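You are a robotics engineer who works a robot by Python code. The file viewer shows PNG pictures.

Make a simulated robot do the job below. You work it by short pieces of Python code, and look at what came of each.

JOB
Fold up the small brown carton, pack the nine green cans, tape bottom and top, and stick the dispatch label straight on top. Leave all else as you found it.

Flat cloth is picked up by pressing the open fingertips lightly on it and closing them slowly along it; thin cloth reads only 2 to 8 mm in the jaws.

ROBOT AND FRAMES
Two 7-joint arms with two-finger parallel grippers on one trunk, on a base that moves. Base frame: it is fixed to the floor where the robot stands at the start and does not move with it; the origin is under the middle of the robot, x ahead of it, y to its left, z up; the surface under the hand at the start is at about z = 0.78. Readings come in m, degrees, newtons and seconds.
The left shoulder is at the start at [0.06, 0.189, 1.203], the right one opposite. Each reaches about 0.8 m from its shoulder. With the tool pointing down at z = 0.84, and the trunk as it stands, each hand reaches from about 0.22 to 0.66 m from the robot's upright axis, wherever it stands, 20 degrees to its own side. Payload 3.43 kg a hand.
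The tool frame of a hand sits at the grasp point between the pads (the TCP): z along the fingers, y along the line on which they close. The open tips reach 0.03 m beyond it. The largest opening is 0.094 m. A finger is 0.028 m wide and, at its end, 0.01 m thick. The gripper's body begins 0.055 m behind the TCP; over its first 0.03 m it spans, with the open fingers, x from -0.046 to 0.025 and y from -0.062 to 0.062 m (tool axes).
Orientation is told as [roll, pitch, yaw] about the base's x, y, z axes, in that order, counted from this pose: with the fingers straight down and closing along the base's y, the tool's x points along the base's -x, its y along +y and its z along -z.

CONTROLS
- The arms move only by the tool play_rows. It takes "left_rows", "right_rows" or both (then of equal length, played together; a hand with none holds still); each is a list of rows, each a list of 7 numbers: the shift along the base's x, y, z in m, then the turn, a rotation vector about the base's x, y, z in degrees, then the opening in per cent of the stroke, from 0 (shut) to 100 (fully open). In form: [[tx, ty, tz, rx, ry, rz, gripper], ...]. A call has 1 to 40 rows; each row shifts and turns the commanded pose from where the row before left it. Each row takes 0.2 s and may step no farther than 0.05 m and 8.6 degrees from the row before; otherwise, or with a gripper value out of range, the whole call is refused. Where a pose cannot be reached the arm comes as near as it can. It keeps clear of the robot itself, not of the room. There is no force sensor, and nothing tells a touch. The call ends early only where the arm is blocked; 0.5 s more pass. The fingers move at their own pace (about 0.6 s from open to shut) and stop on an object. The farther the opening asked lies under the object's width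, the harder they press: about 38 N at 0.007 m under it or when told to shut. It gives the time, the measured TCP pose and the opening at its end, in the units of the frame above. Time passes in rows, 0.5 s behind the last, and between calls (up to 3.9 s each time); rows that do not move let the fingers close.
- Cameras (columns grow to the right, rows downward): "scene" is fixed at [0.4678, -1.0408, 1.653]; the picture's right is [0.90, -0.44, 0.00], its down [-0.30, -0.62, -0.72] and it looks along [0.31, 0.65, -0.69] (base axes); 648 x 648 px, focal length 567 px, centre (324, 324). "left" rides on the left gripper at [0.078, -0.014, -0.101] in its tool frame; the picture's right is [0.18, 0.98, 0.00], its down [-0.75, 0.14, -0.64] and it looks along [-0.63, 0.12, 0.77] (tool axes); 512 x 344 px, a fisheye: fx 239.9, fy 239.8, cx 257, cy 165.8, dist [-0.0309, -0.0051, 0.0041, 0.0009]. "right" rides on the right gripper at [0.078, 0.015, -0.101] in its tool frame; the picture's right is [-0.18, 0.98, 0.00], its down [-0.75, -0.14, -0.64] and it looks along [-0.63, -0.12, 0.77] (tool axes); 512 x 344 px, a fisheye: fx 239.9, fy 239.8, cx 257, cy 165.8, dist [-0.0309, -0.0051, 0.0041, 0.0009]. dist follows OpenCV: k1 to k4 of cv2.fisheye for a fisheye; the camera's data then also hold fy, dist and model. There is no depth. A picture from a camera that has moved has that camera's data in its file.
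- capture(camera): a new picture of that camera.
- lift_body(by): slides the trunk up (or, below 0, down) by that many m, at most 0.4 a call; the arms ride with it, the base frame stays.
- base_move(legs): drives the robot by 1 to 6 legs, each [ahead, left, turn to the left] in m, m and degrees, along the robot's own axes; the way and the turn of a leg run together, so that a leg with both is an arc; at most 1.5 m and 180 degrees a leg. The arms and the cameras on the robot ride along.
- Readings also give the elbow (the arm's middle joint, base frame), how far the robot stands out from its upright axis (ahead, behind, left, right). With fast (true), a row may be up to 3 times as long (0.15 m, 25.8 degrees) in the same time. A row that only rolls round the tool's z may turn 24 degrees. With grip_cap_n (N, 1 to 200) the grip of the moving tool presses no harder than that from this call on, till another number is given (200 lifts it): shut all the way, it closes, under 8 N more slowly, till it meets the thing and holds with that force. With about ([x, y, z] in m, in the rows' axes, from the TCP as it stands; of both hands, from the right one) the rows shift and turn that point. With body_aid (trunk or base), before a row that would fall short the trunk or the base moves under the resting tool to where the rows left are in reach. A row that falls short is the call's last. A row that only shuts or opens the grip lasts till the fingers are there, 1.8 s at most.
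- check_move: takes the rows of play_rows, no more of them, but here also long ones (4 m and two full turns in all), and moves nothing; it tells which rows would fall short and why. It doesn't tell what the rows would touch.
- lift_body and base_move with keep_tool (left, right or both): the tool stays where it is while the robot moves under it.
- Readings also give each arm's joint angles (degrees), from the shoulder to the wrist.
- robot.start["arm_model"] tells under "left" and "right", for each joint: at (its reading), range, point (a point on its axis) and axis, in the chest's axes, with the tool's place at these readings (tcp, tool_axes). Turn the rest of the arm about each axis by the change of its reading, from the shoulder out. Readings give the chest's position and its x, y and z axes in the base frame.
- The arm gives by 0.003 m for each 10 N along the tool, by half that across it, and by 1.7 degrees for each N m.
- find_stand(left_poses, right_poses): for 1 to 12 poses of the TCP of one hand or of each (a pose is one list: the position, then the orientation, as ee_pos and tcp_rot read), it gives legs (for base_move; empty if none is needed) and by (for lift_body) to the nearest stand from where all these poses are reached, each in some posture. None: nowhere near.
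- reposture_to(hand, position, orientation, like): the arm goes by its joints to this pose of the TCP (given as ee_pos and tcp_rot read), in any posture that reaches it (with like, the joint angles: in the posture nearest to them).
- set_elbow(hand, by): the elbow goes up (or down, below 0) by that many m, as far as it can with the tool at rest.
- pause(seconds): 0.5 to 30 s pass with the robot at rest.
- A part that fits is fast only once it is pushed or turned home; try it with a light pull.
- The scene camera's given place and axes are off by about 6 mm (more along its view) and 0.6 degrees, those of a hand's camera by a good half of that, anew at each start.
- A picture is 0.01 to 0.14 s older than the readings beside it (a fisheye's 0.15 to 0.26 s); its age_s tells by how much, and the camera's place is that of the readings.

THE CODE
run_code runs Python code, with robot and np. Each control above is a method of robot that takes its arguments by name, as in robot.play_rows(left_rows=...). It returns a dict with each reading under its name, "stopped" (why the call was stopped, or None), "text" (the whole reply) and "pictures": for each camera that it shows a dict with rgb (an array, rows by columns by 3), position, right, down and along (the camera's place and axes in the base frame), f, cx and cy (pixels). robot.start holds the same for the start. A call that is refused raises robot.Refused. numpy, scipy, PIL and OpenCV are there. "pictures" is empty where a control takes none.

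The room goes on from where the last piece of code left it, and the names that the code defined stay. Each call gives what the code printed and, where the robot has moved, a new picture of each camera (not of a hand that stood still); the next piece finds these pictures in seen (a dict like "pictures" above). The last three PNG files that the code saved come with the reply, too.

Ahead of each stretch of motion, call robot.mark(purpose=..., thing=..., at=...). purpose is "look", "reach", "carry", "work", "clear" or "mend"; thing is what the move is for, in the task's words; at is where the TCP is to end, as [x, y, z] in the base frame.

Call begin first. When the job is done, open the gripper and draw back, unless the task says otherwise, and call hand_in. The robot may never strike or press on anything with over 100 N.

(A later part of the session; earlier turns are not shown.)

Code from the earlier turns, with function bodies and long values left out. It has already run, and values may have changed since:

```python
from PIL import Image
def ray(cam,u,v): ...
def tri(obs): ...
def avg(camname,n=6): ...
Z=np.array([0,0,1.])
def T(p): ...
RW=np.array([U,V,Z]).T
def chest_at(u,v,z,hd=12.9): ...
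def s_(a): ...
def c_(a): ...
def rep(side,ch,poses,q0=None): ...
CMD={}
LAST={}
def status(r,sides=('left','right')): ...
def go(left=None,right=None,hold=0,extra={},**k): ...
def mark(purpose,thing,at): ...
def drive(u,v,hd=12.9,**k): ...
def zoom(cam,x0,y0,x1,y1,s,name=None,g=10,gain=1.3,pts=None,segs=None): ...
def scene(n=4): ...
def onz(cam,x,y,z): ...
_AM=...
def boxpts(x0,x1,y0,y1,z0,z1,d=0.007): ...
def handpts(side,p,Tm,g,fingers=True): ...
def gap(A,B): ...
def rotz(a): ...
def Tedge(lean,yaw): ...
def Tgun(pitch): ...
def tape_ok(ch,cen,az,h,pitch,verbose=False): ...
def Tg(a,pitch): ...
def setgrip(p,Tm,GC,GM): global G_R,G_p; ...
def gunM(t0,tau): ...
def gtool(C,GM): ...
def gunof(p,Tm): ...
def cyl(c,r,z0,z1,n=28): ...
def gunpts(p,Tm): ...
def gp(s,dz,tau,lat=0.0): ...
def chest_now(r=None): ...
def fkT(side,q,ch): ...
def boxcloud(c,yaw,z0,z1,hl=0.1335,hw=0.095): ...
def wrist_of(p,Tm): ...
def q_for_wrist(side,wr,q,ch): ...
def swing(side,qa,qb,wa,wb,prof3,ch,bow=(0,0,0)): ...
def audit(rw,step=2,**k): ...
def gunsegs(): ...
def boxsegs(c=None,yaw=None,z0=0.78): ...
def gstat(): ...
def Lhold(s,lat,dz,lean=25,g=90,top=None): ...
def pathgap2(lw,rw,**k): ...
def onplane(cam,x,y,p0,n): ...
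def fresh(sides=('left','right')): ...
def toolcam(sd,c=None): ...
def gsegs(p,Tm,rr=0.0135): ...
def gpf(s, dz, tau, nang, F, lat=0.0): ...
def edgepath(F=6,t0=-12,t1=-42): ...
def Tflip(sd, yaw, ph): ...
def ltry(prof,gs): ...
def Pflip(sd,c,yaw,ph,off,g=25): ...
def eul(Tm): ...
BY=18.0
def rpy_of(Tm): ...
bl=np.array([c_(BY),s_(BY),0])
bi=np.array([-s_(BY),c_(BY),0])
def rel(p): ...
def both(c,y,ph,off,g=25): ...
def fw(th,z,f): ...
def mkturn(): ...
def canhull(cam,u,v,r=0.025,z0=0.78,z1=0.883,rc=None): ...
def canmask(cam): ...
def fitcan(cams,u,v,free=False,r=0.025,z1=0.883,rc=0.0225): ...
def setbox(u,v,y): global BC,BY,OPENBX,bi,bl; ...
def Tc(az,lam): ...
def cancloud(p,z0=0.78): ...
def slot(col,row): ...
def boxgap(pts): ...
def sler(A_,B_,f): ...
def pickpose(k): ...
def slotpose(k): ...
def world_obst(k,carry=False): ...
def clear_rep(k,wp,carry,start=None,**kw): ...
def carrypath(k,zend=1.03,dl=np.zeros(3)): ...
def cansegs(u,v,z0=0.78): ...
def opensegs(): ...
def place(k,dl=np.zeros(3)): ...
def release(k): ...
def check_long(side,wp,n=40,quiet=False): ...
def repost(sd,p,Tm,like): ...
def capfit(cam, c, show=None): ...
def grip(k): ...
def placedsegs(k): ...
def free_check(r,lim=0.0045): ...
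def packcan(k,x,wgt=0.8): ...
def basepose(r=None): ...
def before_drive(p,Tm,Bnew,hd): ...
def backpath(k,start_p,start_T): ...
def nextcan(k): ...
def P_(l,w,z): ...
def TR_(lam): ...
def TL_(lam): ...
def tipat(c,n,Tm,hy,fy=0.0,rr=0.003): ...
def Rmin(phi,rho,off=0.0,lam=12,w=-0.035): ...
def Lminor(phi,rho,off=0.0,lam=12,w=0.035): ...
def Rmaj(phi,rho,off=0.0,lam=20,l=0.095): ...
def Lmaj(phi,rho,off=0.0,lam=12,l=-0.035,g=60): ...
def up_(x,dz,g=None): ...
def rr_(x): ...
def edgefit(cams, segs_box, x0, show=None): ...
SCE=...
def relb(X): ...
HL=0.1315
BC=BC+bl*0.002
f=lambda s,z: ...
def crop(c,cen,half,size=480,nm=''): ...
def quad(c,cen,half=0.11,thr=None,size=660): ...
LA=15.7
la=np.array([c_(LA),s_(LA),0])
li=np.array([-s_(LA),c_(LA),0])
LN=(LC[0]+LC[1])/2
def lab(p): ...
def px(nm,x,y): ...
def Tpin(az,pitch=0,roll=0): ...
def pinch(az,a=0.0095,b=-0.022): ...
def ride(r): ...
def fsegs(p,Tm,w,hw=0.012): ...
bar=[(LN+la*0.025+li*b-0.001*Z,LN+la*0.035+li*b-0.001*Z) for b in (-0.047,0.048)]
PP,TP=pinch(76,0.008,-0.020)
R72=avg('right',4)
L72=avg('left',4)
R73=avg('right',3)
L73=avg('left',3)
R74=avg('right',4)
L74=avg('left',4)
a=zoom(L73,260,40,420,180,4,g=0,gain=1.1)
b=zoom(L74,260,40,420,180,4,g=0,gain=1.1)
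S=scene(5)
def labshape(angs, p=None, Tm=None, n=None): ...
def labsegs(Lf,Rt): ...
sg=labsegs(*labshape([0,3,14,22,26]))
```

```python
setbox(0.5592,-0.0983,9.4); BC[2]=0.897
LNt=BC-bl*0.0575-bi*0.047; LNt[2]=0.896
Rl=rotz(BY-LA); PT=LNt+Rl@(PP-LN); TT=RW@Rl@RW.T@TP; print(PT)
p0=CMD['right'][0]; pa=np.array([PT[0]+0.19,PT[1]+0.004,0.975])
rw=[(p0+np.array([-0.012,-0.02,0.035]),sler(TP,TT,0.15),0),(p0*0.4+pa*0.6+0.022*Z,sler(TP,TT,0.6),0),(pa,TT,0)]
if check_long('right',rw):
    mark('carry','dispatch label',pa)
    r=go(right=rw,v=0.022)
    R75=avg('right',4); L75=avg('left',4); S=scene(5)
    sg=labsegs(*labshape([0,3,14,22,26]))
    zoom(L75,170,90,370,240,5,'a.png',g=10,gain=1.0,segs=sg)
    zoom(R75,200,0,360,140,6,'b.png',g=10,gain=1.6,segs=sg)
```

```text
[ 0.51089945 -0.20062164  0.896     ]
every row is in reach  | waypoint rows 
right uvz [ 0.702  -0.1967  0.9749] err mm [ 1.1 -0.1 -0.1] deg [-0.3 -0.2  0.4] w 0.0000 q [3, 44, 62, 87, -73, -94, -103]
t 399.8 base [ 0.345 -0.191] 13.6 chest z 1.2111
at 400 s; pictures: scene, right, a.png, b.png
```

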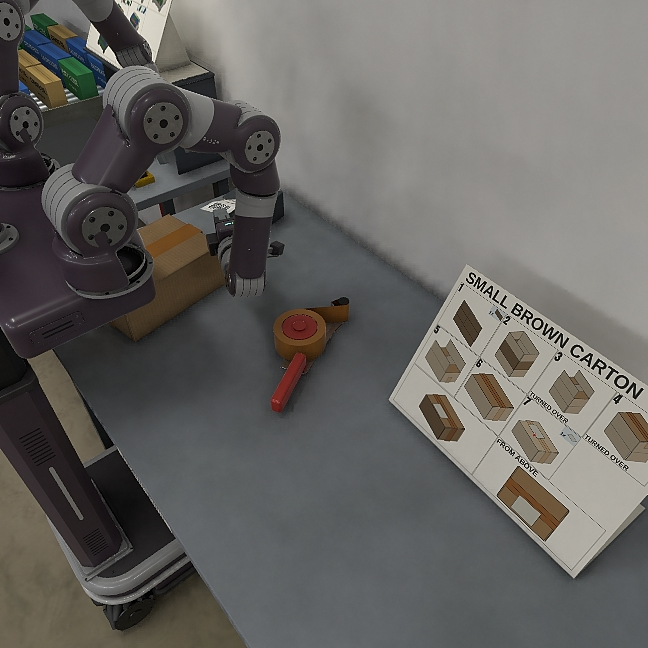

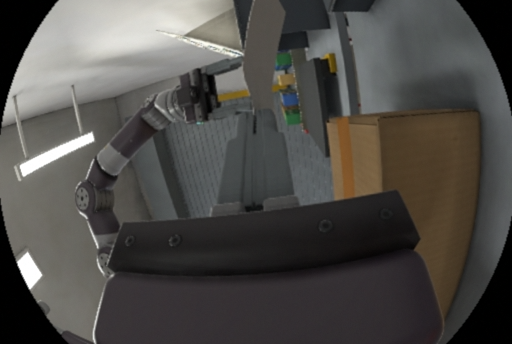

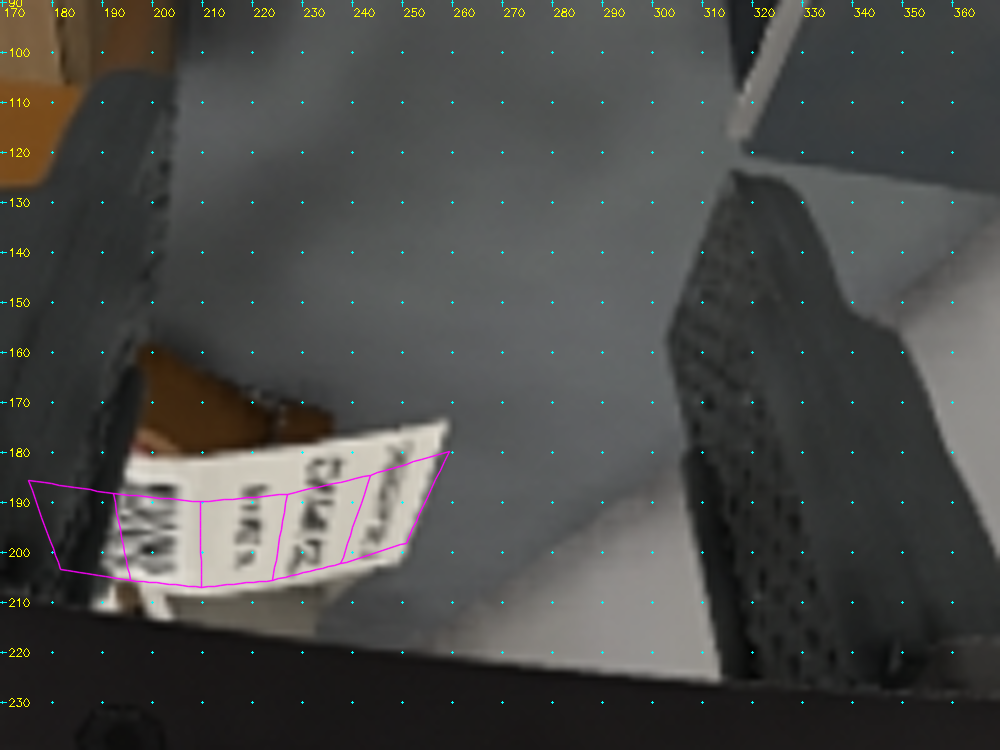

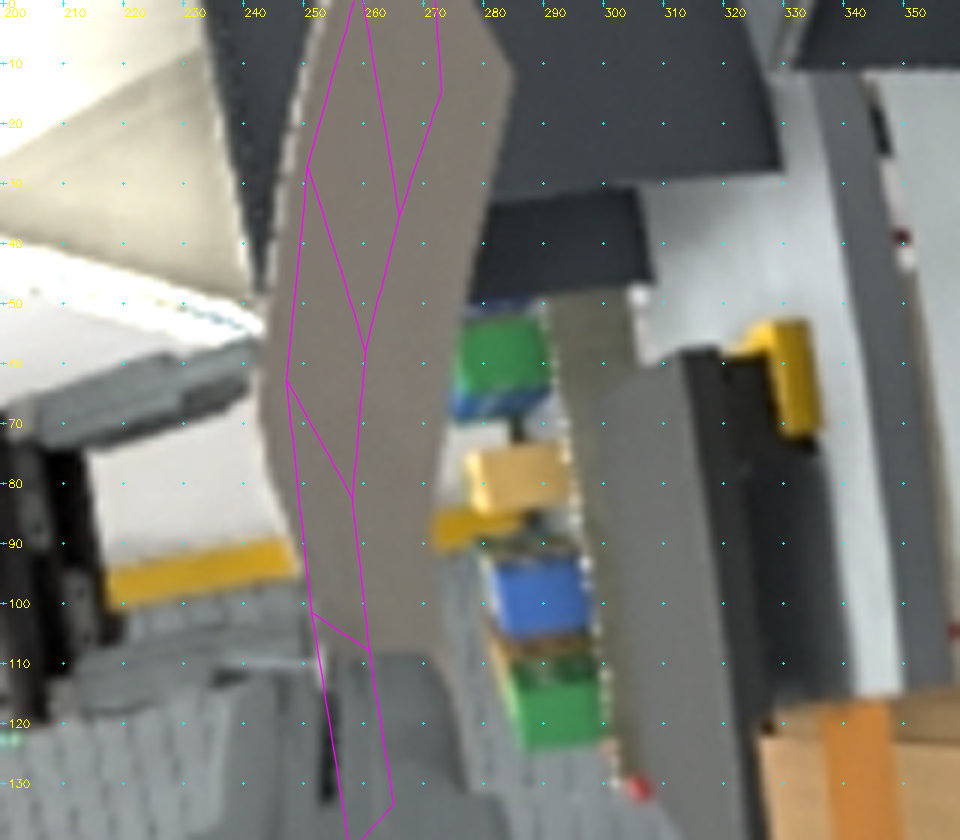

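```python
mark('carry','dispatch label',[PT[0],PT[1],0.975])
b0,h0=basepose()
r=drive(b0[0]-0.19,b0[1]-0.004,h0); ride(r); status(r)
R76=avg('right',4); L76=avg('left',4); S=scene(6)
sg=labsegs(*labshape([0,3,14,22,26]))
zoom(L76,120,60,420,260,3,'a.png',g=10,gain=1.0,segs=sg+boxsegs(BC-0.0015*Z))
zoom(S,60,180,240,345,6,'b.png',g=10,gain=1.2,segs=sg+boxsegs(BC-0.0015*Z))
```

```text
left uvz [0.5479 0.077  1.0231] err mm [-1.   0.8  3.1] deg [-0.5 -0.4 -0.2] w 0.0664 q [25, 14, 42, 92, -147, -43, 47]
right uvz [ 0.5065 -0.1999  0.9763] err mm [-0.6  0.9  1.3] deg [-0.2 -0.2  0.9] w 0.0000 q [3, 44, 62, 87, -73, -94, -103]
t 401.8 base [ 0.152 -0.193] 13.3 chest z 1.2108
at 402 s; pictures: scene, right, left, a.png, b.png
```

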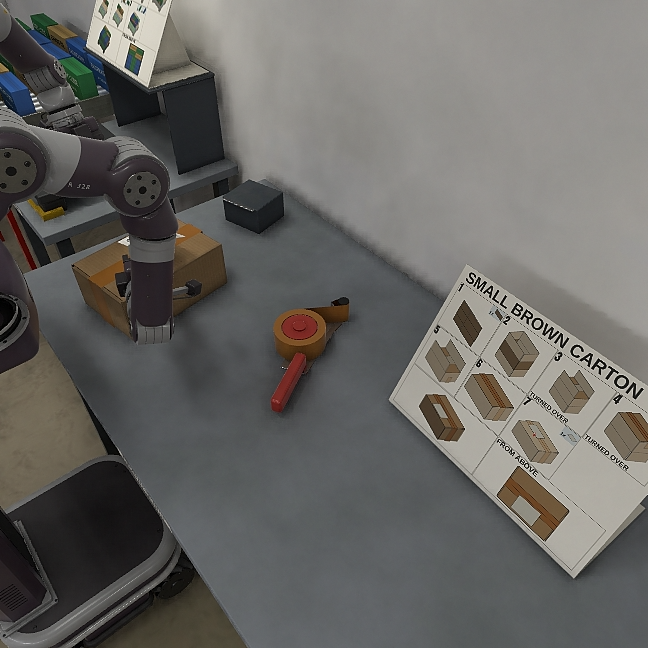

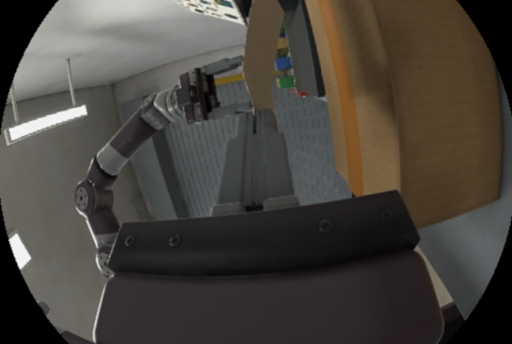

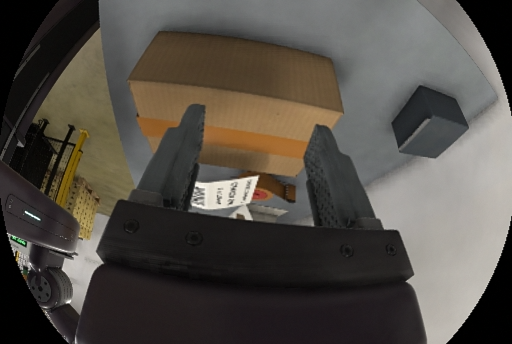

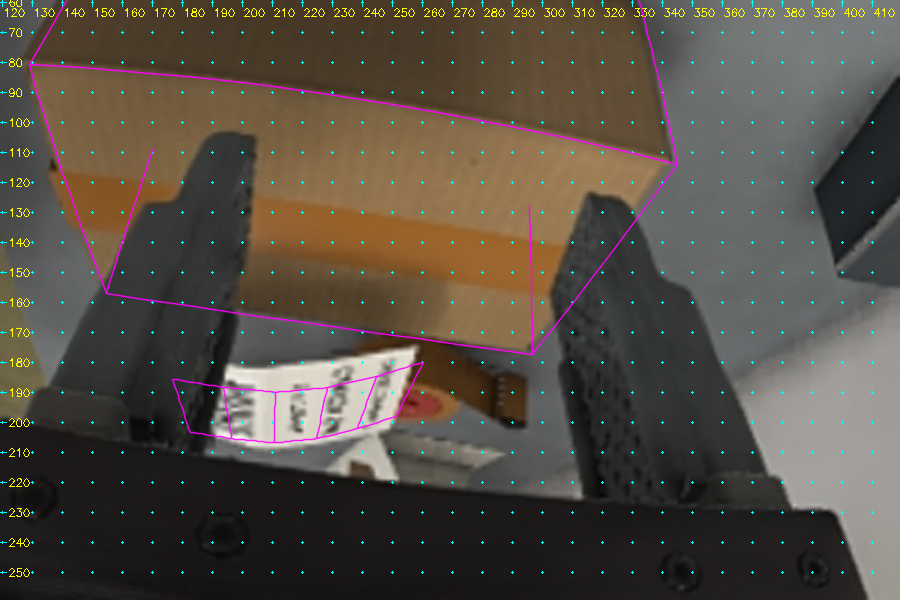

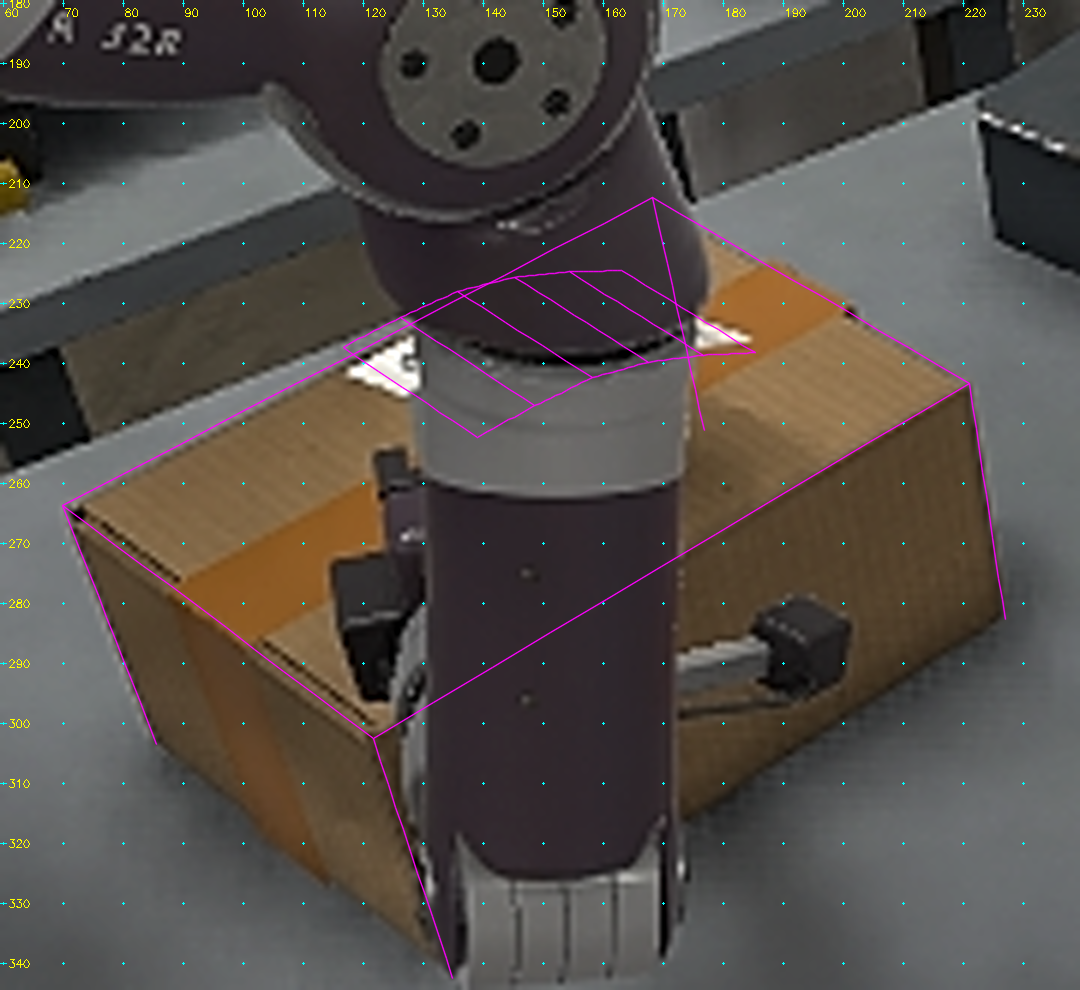

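```python
def boxrel(p): d=np.array(p)-BC; return np.round([-d@bl,d@bi,p[2]-0.896],4)
X,res=tri([(L76,258.3,173.8),(R76,285.3,11.0)]); FL=T(X); print('far left',boxrel(FL),res)
X,res=tri([(L76,249.3,201.3),(S,185.5,235.5)]); FR=T(X); print('far right',boxrel(FR),res)
Lf,Rt=labshape([0,0,0,0,0]); print('flat model: near L',boxrel(Lf[0]),'near R',boxrel(Rt[0]),'far L',boxrel(Lf[-1]),'far R',boxrel(Rt[-1]))
for z in (0.958,0.962,0.966): print('near left',boxrel(onz(S,116.5,241,z)))
print(np.linalg.norm(FL-FR), np.linalg.norm(FL-Rt[0]), np.hypot(0.115,0.076), np.linalg.norm(FR-Rt[0]))
zoom(L76,180,160,280,220,10,'a.png',g=10,gain=1.0,pts=[FL,FR])
zoom(R76,200,0,400,230,4,'b.png',g=10,gain=1.5,pts=[FL,FR],segs=boxsegs(BC-0.001*Z))
ch=chest_now(); qL=np.array(LAST['r']['left_joint angles'])
for lean in (22,10,4,0):
    rep('left',ch,[('lean%d lat%.3f'%(lean,lat),)+Lhold(0,lat,0,lean)[:2] for lat in (-0.025,-0.07)],qL)
```

```text
far left [-0.0474 -0.0153  0.0423] [array([0.4, 0.6]), array([0.9, 0.6])]
far right [-0.0478 -0.0869  0.06  ] [array([0.9, 0.8]), array([-0.6,  0.7])]
flat model: near L [ 0.0609 -0.0086  0.079 ] near R [ 0.0613 -0.0846  0.079 ] far L [-0.0541 -0.0092  0.079 ] far R [-0.0537 -0.0852  0.079 ]
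near left [0.0576 0.0039 0.062 ]
near left [ 0.0603 -0.0016  0.066 ]
near left [ 0.0628 -0.007   0.07  ]
0.07369682983013766 0.1339578460264166 0.13784411485442533 0.11075319319571648
  left lean22 lat-0.025 [  -6.   28.   43.   93. -114.  -23.   42.] 0.0 0.0
  left lean22 lat-0.070 [ -13.   35.   32.   97. -109.  -22.   44.] 0.0 0.0
  left lean10 lat-0.025 [ -13.   42.   16.  107. -138.  -14.   72.] 0.0 0.0
  left lean10 lat-0.070 [ -20.   51.    2.  111. -142.  -14.   82.] 0.0 0.0
  left lean4 lat-0.025 [ -17.   57.  -11.  121. -162.  -13.   99.] 0.2 0.2
  left lean4 lat-0.070 [ -22.   63.  -21.  121. -162.  -15.  104.] 4.6 1.1
  left lean0 lat-0.025 [ -17.   61.  -19.  126. -162.  -11.   99.] 10.2 3.7
  left lean0 lat-0.070 [ -22.   64.  -23.  122. -162.  -15.  104.] 8.3 5.0
at 402 s; pictures: a.png, b.png
```

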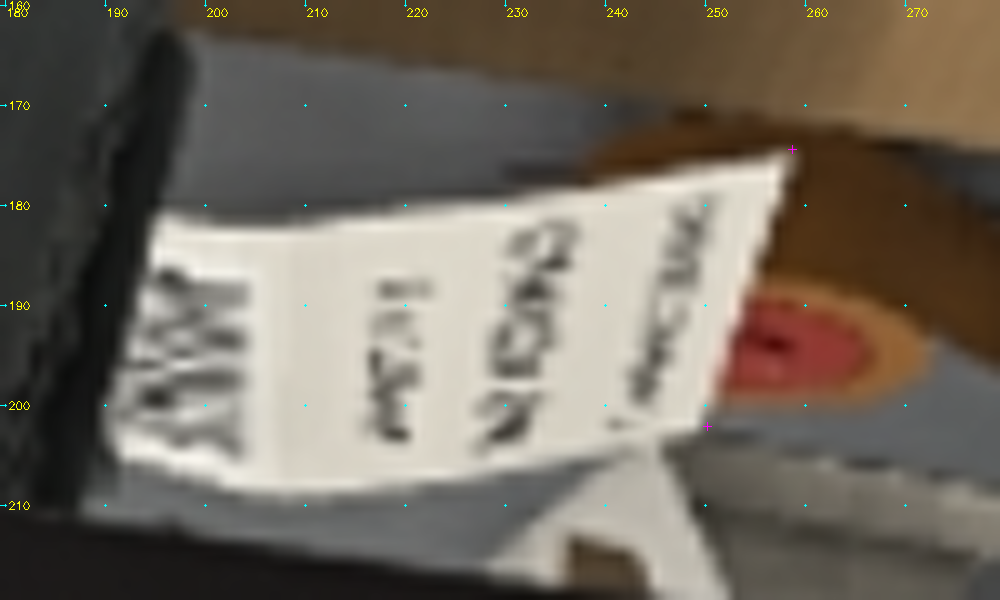

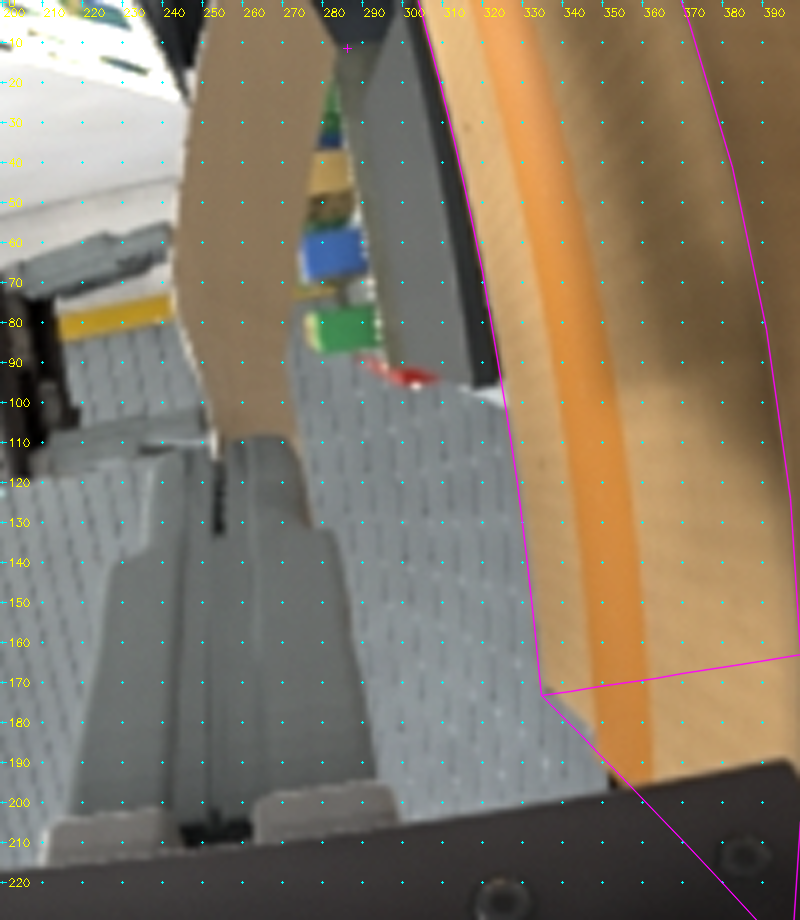

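```python
for lean in (10,6,3,0):
    wp=[Lhold(0,0.03,0.07,16,30),Lhold(0,-0.025,0.02,lean,20),Lhold(0,-0.025,0,lean,20),Lhold(0,-0.047,0.0,lean,20),Lhold(0,-0.072,0,lean,20)]
    print(lean,end=' '); check_long('left',wp)
for zc in (1.21,1.28,1.33):
    ch2=chest_at(0.152,-0.193,zc,13.3); print(zc)
    for lean in (6,2,0):
        rep('left',ch2,[('lean%d lat%.3f'%(lean,lat),)+Lhold(0,lat,0,lean)[:2] for lat in (-0.025,-0.07)],np.array([-6,28,43,93,-114,-23,42.]))
print(_AM['left'][3])
```

```text
10 every row is in reach  | waypoint rows 
6 every row is in reach  | waypoint rows 
3 left hand would fall short: row 30, 38 (row 30: joint 5 at its end (1 is at the shoulder); short by 0.004 m and 1.0 degrees; another posture of the arm reaches the last pose; with body_aid the robot looks for a place fro  | waypoint rows [19, 31, 33, 37, 40]
0 left hand would fall short: row 28, 29, 30, 31, 40 (row 28: joint 5 at its end (1 is at the shoulder); short by 0.004 m and 1.0 degrees; another posture of the arm reaches the last pose; with body_aid the robot looks for  | waypoint rows [19, 31, 34, 37, 40]
1.21
  left lean6 lat-0.025 [ -16.   50.    1.  116. -153.  -12.   88.] 0.0 0.0
  left lean6 lat-0.070 [ -22.   52.    0.  111. -159.  -15.  101.] 0.0 0.0
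  left lean2 lat-0.025 [ -17.   63.  -24.  128. -162.  -12.   99.] 4.6 1.9
  left lean2 lat-0.070 [ -22.   62.  -19.  121. -162.  -14.  104.] 8.8 2.7
  left lean0 lat-0.025 [ -17.   63.  -24.  128. -162.  -12.   99.] 6.3 3.8
  left lean0 lat-0.070 [ -22.   64.  -24.  123. -162.  -15.  105.] 7.6 4.9
1.28
  left lean6 lat-0.025 [ -16.   62.    1.  110. -127.   -7.   62.] 0.0 0.0
  left lean6 lat-0.070 [ -22.   65.   -3.  107. -145.   -9.   86.] 0.0 0.0
  left lean2 lat-0.025 [ -18.   68.  -11.  115. -162.   -7.   99.] 0.2 0.2
  left lean2 lat-0.070 [ -23.   76.  -23.  116. -162.  -10.  105.] 3.7 1.3
  left lean0 lat-0.025 [ -18.   72.  -18.  120. -162.   -6.  100.] 7.3 1.8
  left lean0 lat-0.070 [ -23.   75.  -22.  116. -162.   -9.  105.] 8.3 3.1
1.33
  left lean6 lat-0.025 [ -16.   65.   12.   98. -111.   -6.   46.] 0.0 0.0
  left lean6 lat-0.070 [ -22.   74.   -3.  102. -131.   -7.   72.] 0.0 0.0
  left lean2 lat-0.025 [ -18.   75.   -6.  107. -154.   -4.   91.] 0.0 0.0
  left lean2 lat-0.070 [ -23.   82.  -19.  109. -162.   -8.  105.] 2.9 0.6
  left lean0 lat-0.025 [ -18.   73.   -2.  105. -162.   -4.  100.] 3.9 1.3
  left lean0 lat-0.070 [ -24.   82.  -20.  110. -162.   -7.  105.] 8.1 2.3
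[[-129.  129.]
 [ -18.  155.]
 [ -26.   95.]
 [   2.  147.]
 [-164.  164.]
 [-115.   55.]
 [-172.  172.]]
at 402 s; pictures: scene
```

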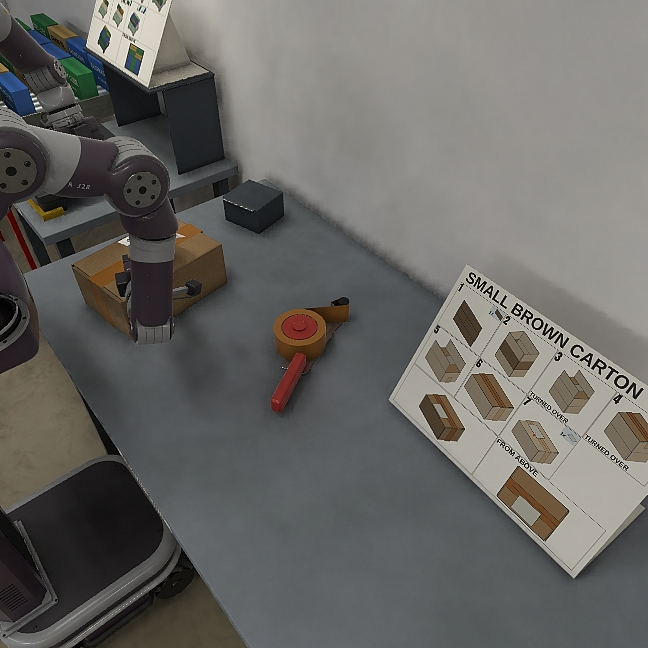

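```python
AZ=76+BY-LA
def place(h,dl,di,pitch,g=0):
    Tm=Tpin(AZ,pitch); tip=LNt+bl*(0.008+dl)+bi*(-0.020+di); tip[2]=0.896+h
    return (tip-T(Tm[:,2])*0.03,Tm,g)
rw=[place(0.048,0.006,0.005,0),place(0.036,0.006,0.005,0),place(0.025,0.003,0.003,4),place(0.015,0.001,0.0015,8)]
pl,Tl,gl=CMD['left']; HV=Lhold(0,0.012,0.03,10,70)
lw=[(pl*(1-f)+HV[0]*f+Z*0.02*4*f*(1-f),sler(Tl,HV[1],f),70) for f in (0.42,0.62,0.82,1.0)]
bx=np.array([BC[0],BC[1],0])+boxpts(-HL,HL,-0.0945,0.0945,0.78,0.896,0.002)@rotz(BY).T
print([round(1e3*gap(bx,handpts('right',*w)),1) for w in rw], np.abs(rw[0][1]-TT).max())
if check_long('right',rw) and check_long('left',lw):
    mark('carry','dispatch label onto the carton top',rw[-1][0])
    r=go(left=lw,right=rw,v=0.016,w=3)
    R77=avg('right',4); L77=avg('left',4); S=scene(6)
    tg=[LNt+bl*a+bi*b for a,b in [(0,0.038),(0,-0.038),(0.115,-0.038),(0.115,0.038)]]; tsg=[(tg[i],tg[i-1]) for i in range(4)]
    zoom(L77,100,40,420,260,3,'a.png',g=0,gain=1.0,segs=tsg+boxsegs(BC-0.0015*Z))
    zoom(R77,200,0,360,200,5,'b.png',g=0,gain=1.5,segs=tsg)
```

```text
[np.float64(28.5), np.float64(20.0), np.float64(11.1), np.float64(3.3)] 1.1102230246251565e-16
every row is in reach  | waypoint rows 
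every row is in reach  | waypoint rows 
left uvz [ 0.5569 -0.0793  0.9625] err mm [0.5 2.5 4. ] deg [-0.5 -0.3 -0.1] w 0.0664 q [-7, 21, 41, 97, -150, -20, 78]
right uvz [ 0.514  -0.1983  0.9156] err mm [2.3 0.4 0.4] deg [-0.2 -0.2  1.1] w 0.0000 q [2, 52, 60, 80, -71, -86, -102]
t 404.5 base [ 0.152 -0.193] 13.3 chest z 1.2108
at 405 s; pictures: scene, right, left, a.png, b.png
```

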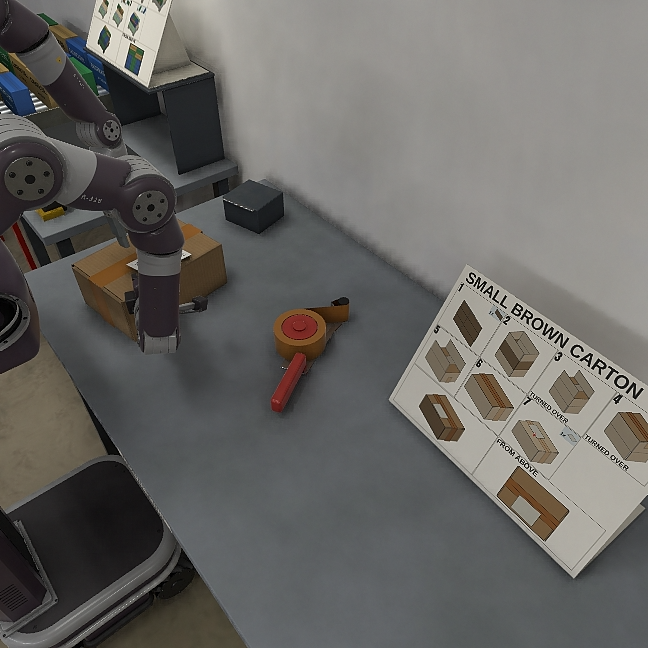

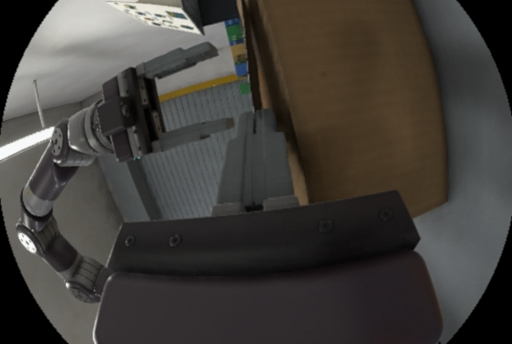

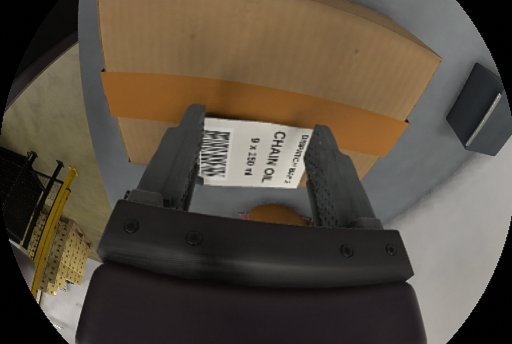

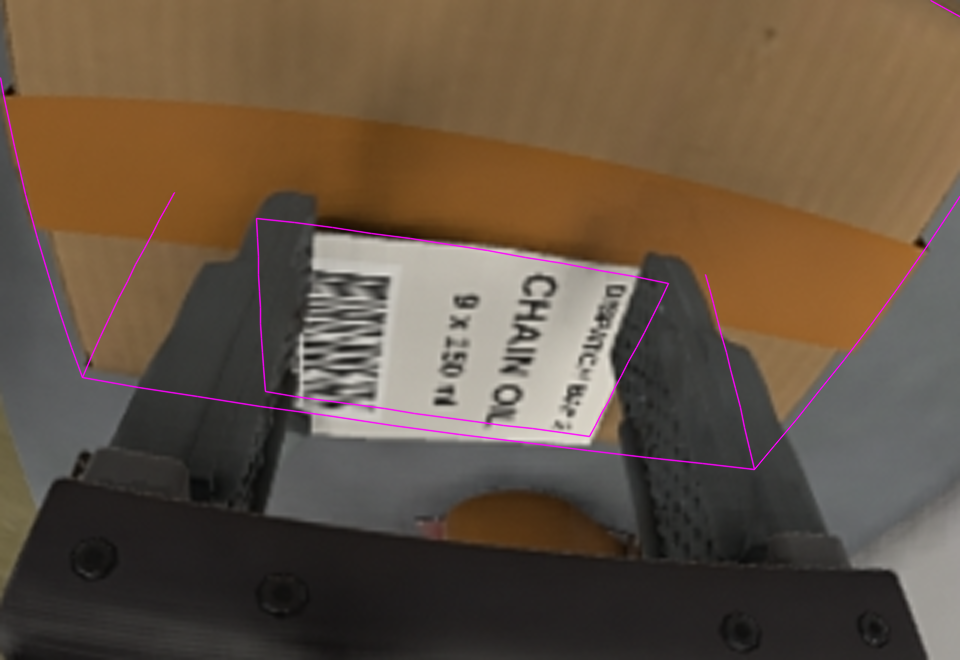

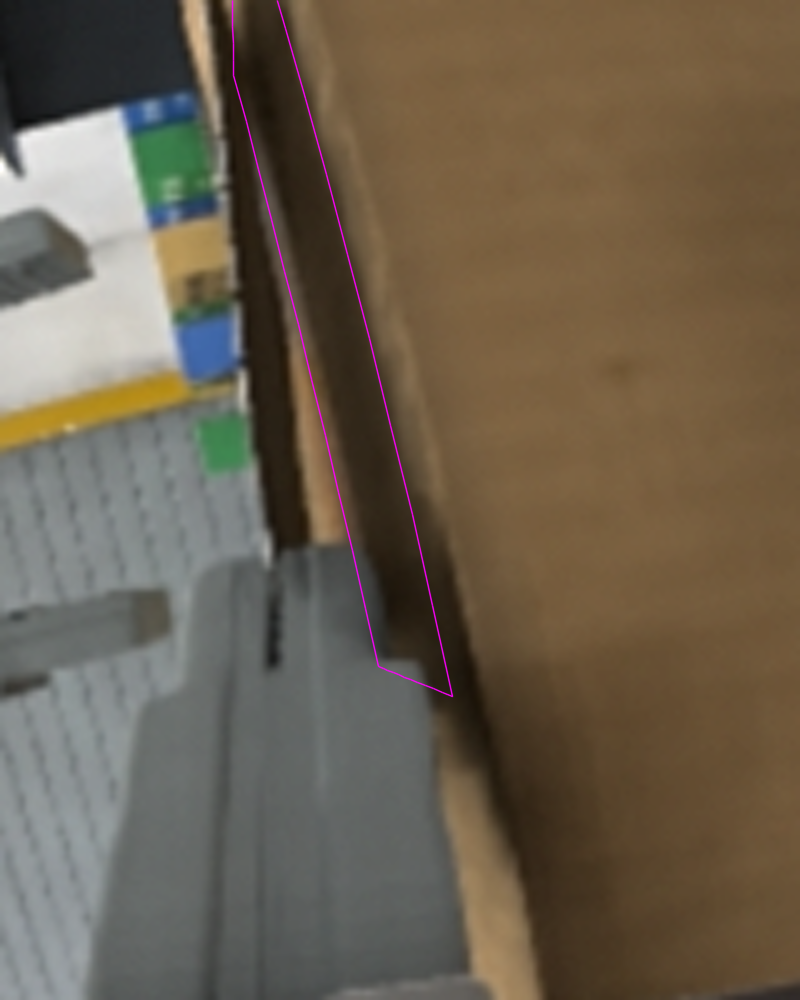

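```python
zoom(S,115,235,205,285,11,'a.png',g=10,gain=1.0,segs=tsg)
zoom(L77,190,105,330,200,7,'b.png',g=10,gain=1.0,segs=tsg)
print(edgefit([S],[[SCE[1],SCE[2],SCE[3]]],(BC[0],BC[1],BY)))
for nm,pxs in [('tape left edge',[(106,72),(200,75),(300,92),(405,121)]),('tape right edge',[(112,116),(165,119),(345,148),(382,155)])]:
    print(nm,[boxrel(onz(L77,*p,0.896))[:2].tolist() for p in pxs])
```

```text
[ 0.56067093 -0.0971938  10.89814054]
tape left edge [[0.1257, 0.025], [0.0462, 0.027], [-0.0265, 0.0264], [-0.1271, 0.0264]]
tape right edge [[0.13, -0.022], [0.0756, -0.019], [-0.0852, -0.0201], [-0.1287, -0.0194]]
at 405 s; pictures: a.png, b.png
```

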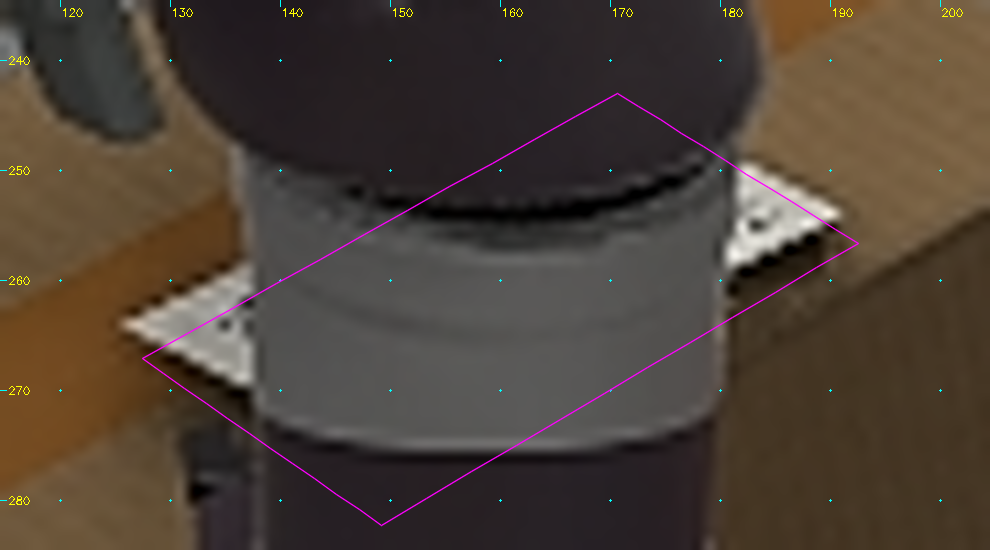

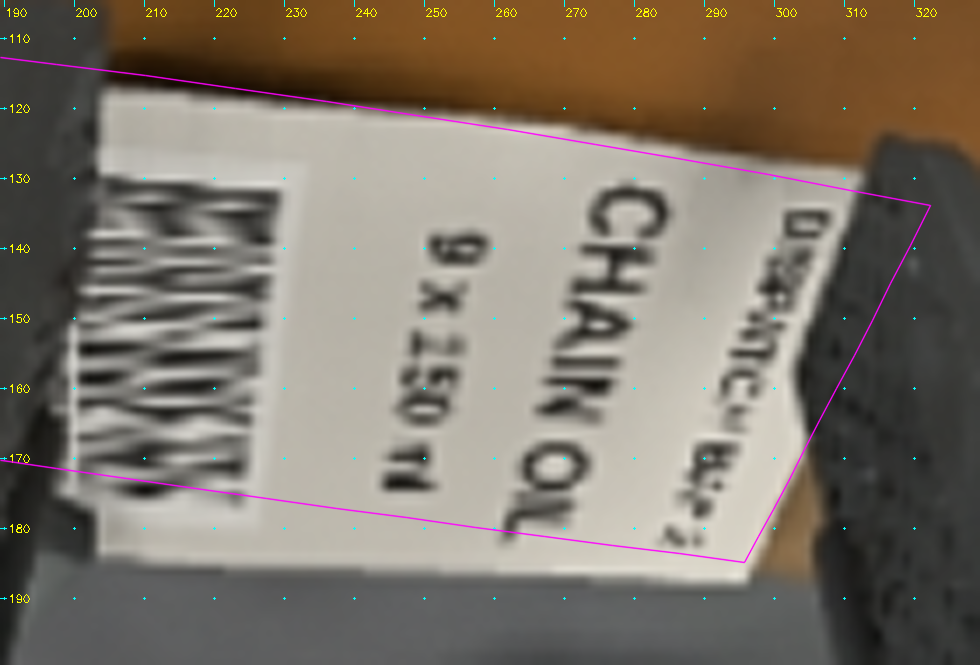

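```python
X,res=tri([(L77,296.3,187.5),(S,191.0,254.0)]); print('far right',boxrel(T(X)),res)
# near-left corner: on the scene ray, and on the left edge's line in the left camera
e1=ray(L77,204,117.0); e2=ray(L77,240,119.8); nrm=np.cross(e1,e2); o=np.array(S['position']); d=ray(S,125.5,263.9)
t=((np.array(L77['position'])-o)@nrm)/(d@nrm); print('near left',boxrel(T(o+t*d)))
print('far left edge',[boxrel(onz(L77,*p,z)).tolist() for p,z in [((312,128.6),0.897),((312,128.6),0.899)]])
print('right edge near pinch',boxrel(onz(L77,203.5,184,0.913)))
```

```text
far right [-0.0569 -0.082   0.0058] [array([0.1, 0.1]), array([-0.1,  0.1])]
near left [ 0.0584 -0.0065  0.0078]
far left edge [[-0.0463, -0.0047, 0.001], [-0.0455, -0.0032, 0.003]]
right edge near pinch [ 0.0379 -0.0812  0.017 ]
at 405 s; pictures: none, as the robot has not moved
```

```python
CMD['left'][0]=CMD['left'][0]+np.array([0,0.001,0.0027])
LEAN=8
lw=[Lhold(-0.018,-0.03,0.014,LEAN,32),Lhold(-0.02,-0.033,0.003,LEAN,28),Lhold(-0.02,-0.033,-0.004,LEAN,28)]
print(pathgap2(lw,None)[:0], round(1e3*gap(handpts('left',*lw[-1]),handpts('right',*CMD['right']))))
if check_long('left',lw):
    mark('work','press the dispatch label down',lw[-1][0])
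    r=go(left=lw,v=0.012,w=4)
    R78=avg('right',4); L78=avg('left',4)
    zoom(L78,100,20,420,240,3,'a.png',g=0,gain=1.0,segs=tsg)
    zoom(R78,200,0,360,200,5,'b.png',g=0,gain=1.5)
```

```text
[] 39
every row is in reach  | waypoint rows 
left uvz [ 0.5833 -0.1251  0.9306] err mm [-0.4 -1.2  6.3] deg [-0.6 -0.3 -0.4] w 0.0261 q [-14, 33, 36, 90, -156, -20, 90]
t 406.2 base [ 0.152 -0.193] 13.3 chest z 1.2111
at 406 s; pictures: scene, left, a.png, b.png
```

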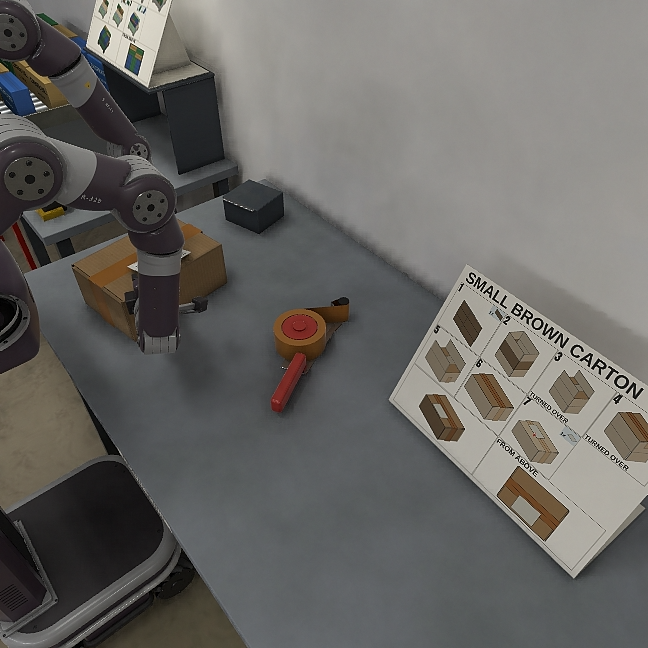

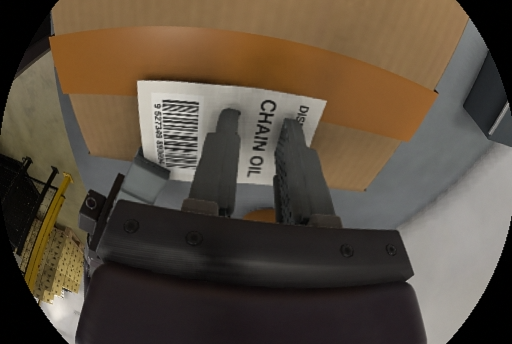

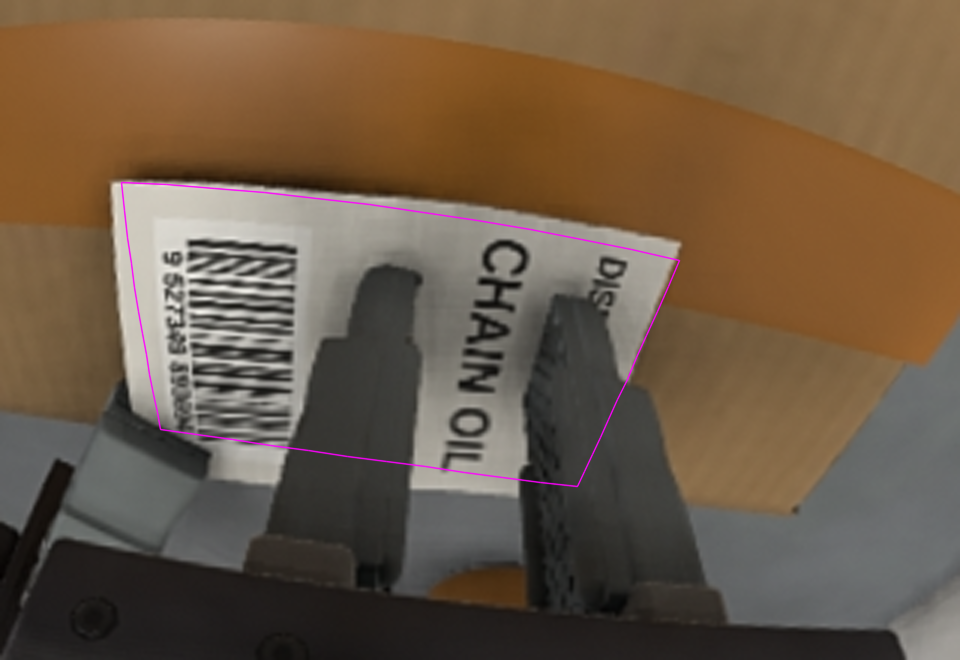

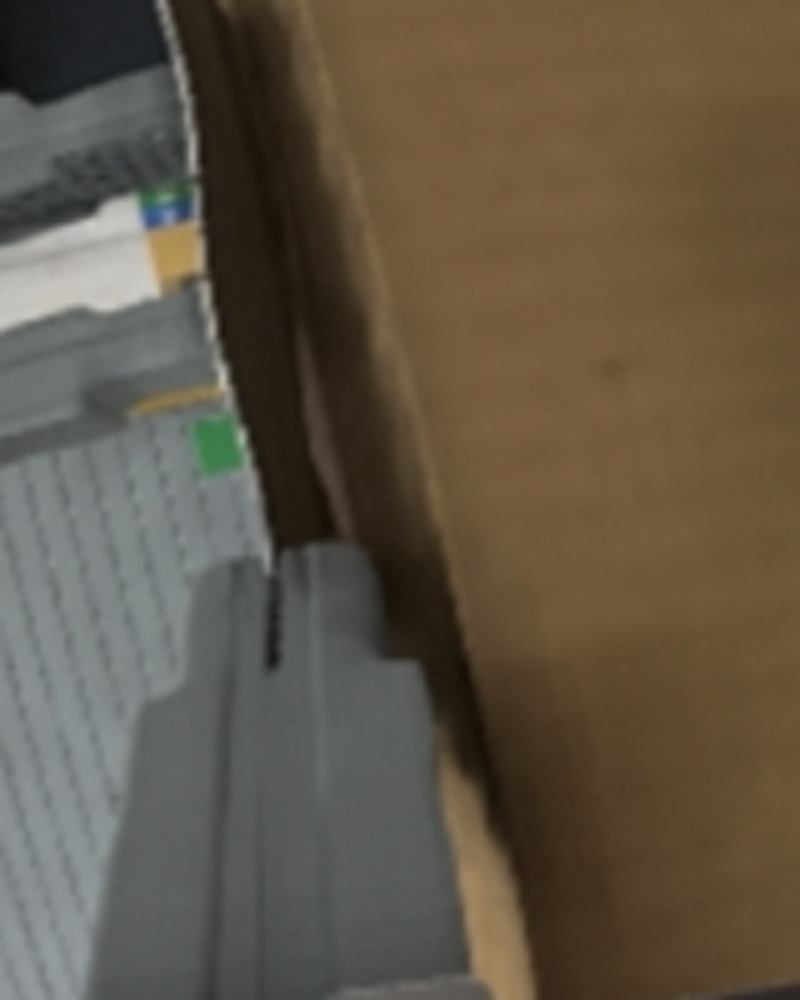

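```python
p0,T0,_=CMD['right']; z0=T(T0[:,2])
PB=p0-z0*0.115+Z*0.035; TB=Tpin(AZ+8,16)
mark('clear','dispatch label',PB)
r=go(right=[(p0+0.0012*Z,T0,7)],n=2)
rw=[(p0+0.0012*Z-z0*0.022,T0,7),(p0-z0*0.05+0.004*Z,T0,12),(PB,TB,100)]
check_long('right',rw)
r=go(right=rw,v=0.018,w=4)
R79=avg('right',4); L79=avg('left',4); S=scene(5)
zoom(L79,100,20,420,240,3,'a.png',g=0,gain=1.0,segs=tsg)
zoom(R79,170,0,370,200,5,'b.png',g=0,gain=1.3)
```

```text
right uvz [ 0.5129 -0.1975  0.9181] err mm [1.1 1.2 1.7] deg [-0.4  0.1  0.7] w 0.0063 q [2, 51, 61, 81, -71, -86, -102]
t 407.2 base [ 0.152 -0.193] 13.3 chest z 1.2102
every row is in reach  | waypoint rows 
right uvz [ 0.4741 -0.3045  0.9667] err mm [1.8 1.  0.5] deg [-0.2 -0.1  0.8] w 0.0940 q [28, 36, 58, 94, -104, -72, -97]
t 410.0 base [ 0.152 -0.193] 13.3 chest z 1.2106
at 410 s; pictures: scene, right, a.png, b.png
```

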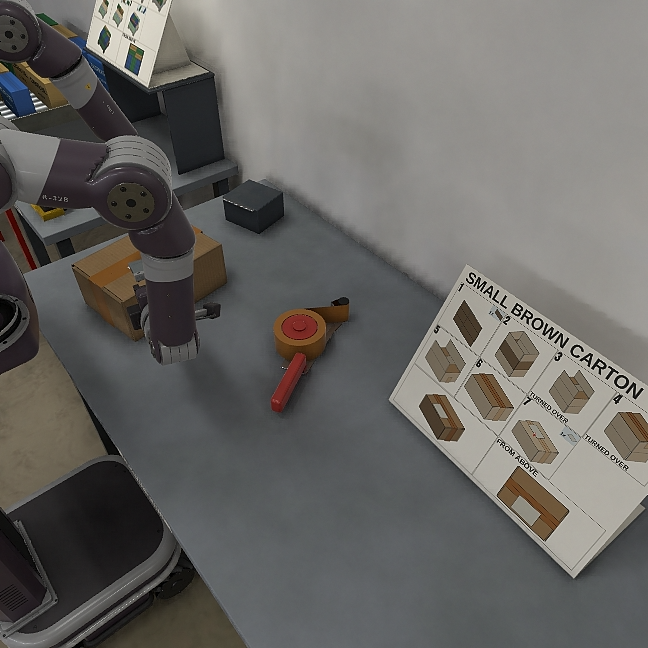

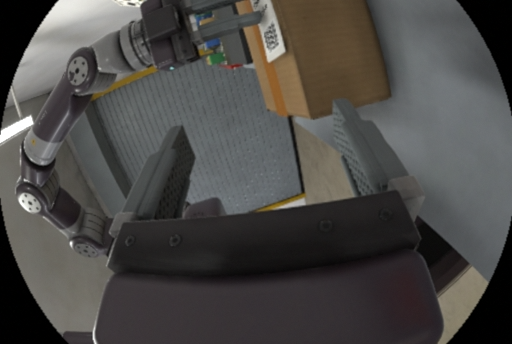

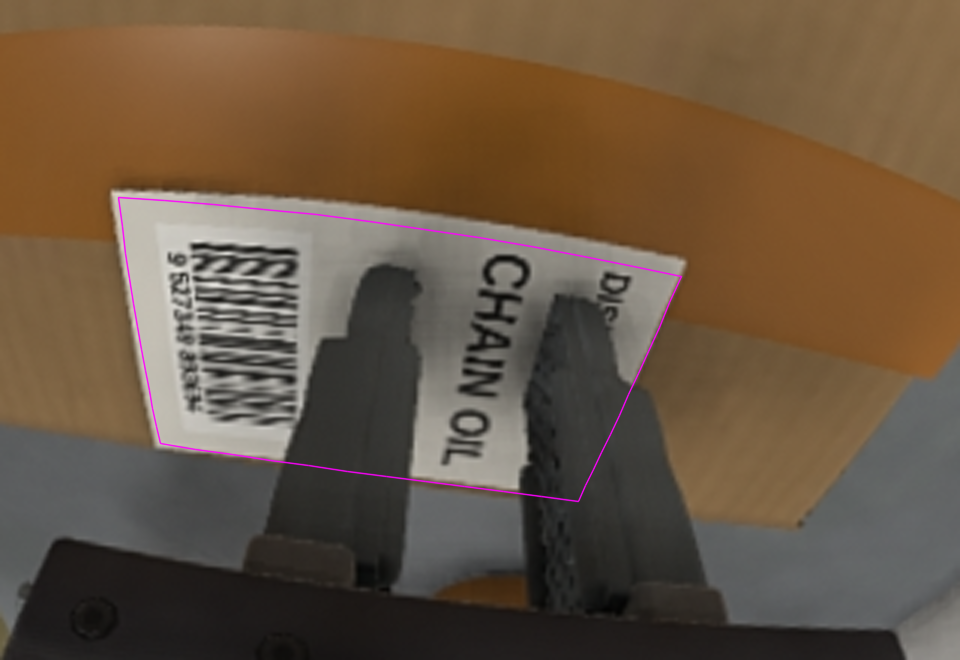

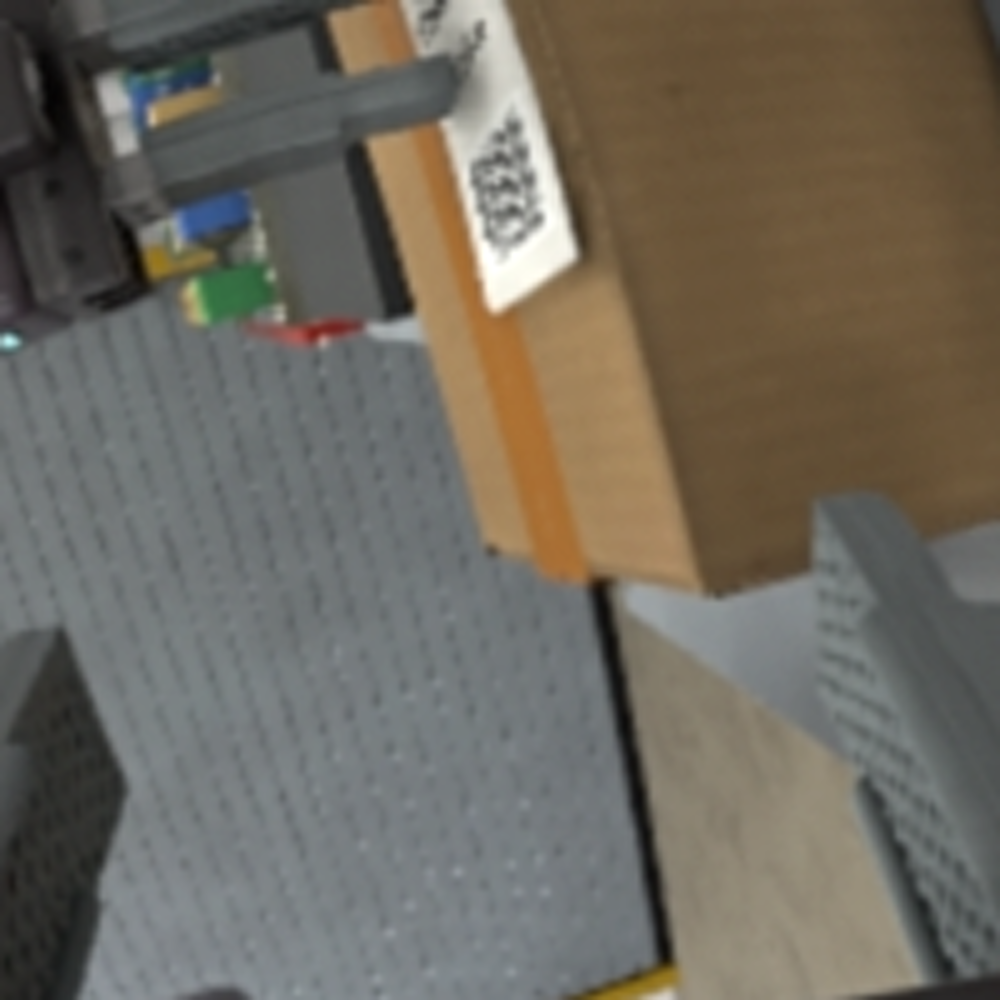

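```python
lw=[Lhold(0.001,-0.033,-0.0028,LEAN,96)]
mark('work','smooth the dispatch label down',lw[-1][0])
r=go(left=lw,n=6)
R80=avg('right',4); L80=avg('left',4)
zoom(L80,100,20,420,240,3,'a.png',g=0,gain=1.0,segs=tsg)
zoom(R80,220,0,320,100,9,'b.png',g=0,gain=1.2)
```

```text
left uvz [ 0.5643 -0.1276  0.9268] err mm [ 1.3 -0.3  1.3] deg [-0.5 -0.3 -0.5] w 0.0899 q [-15, 30, 38, 92, -153, -17, 88]
t 411.5 base [ 0.152 -0.193] 13.3 chest z 1.2112
at 412 s; pictures: scene, left, a.png, b.png
```

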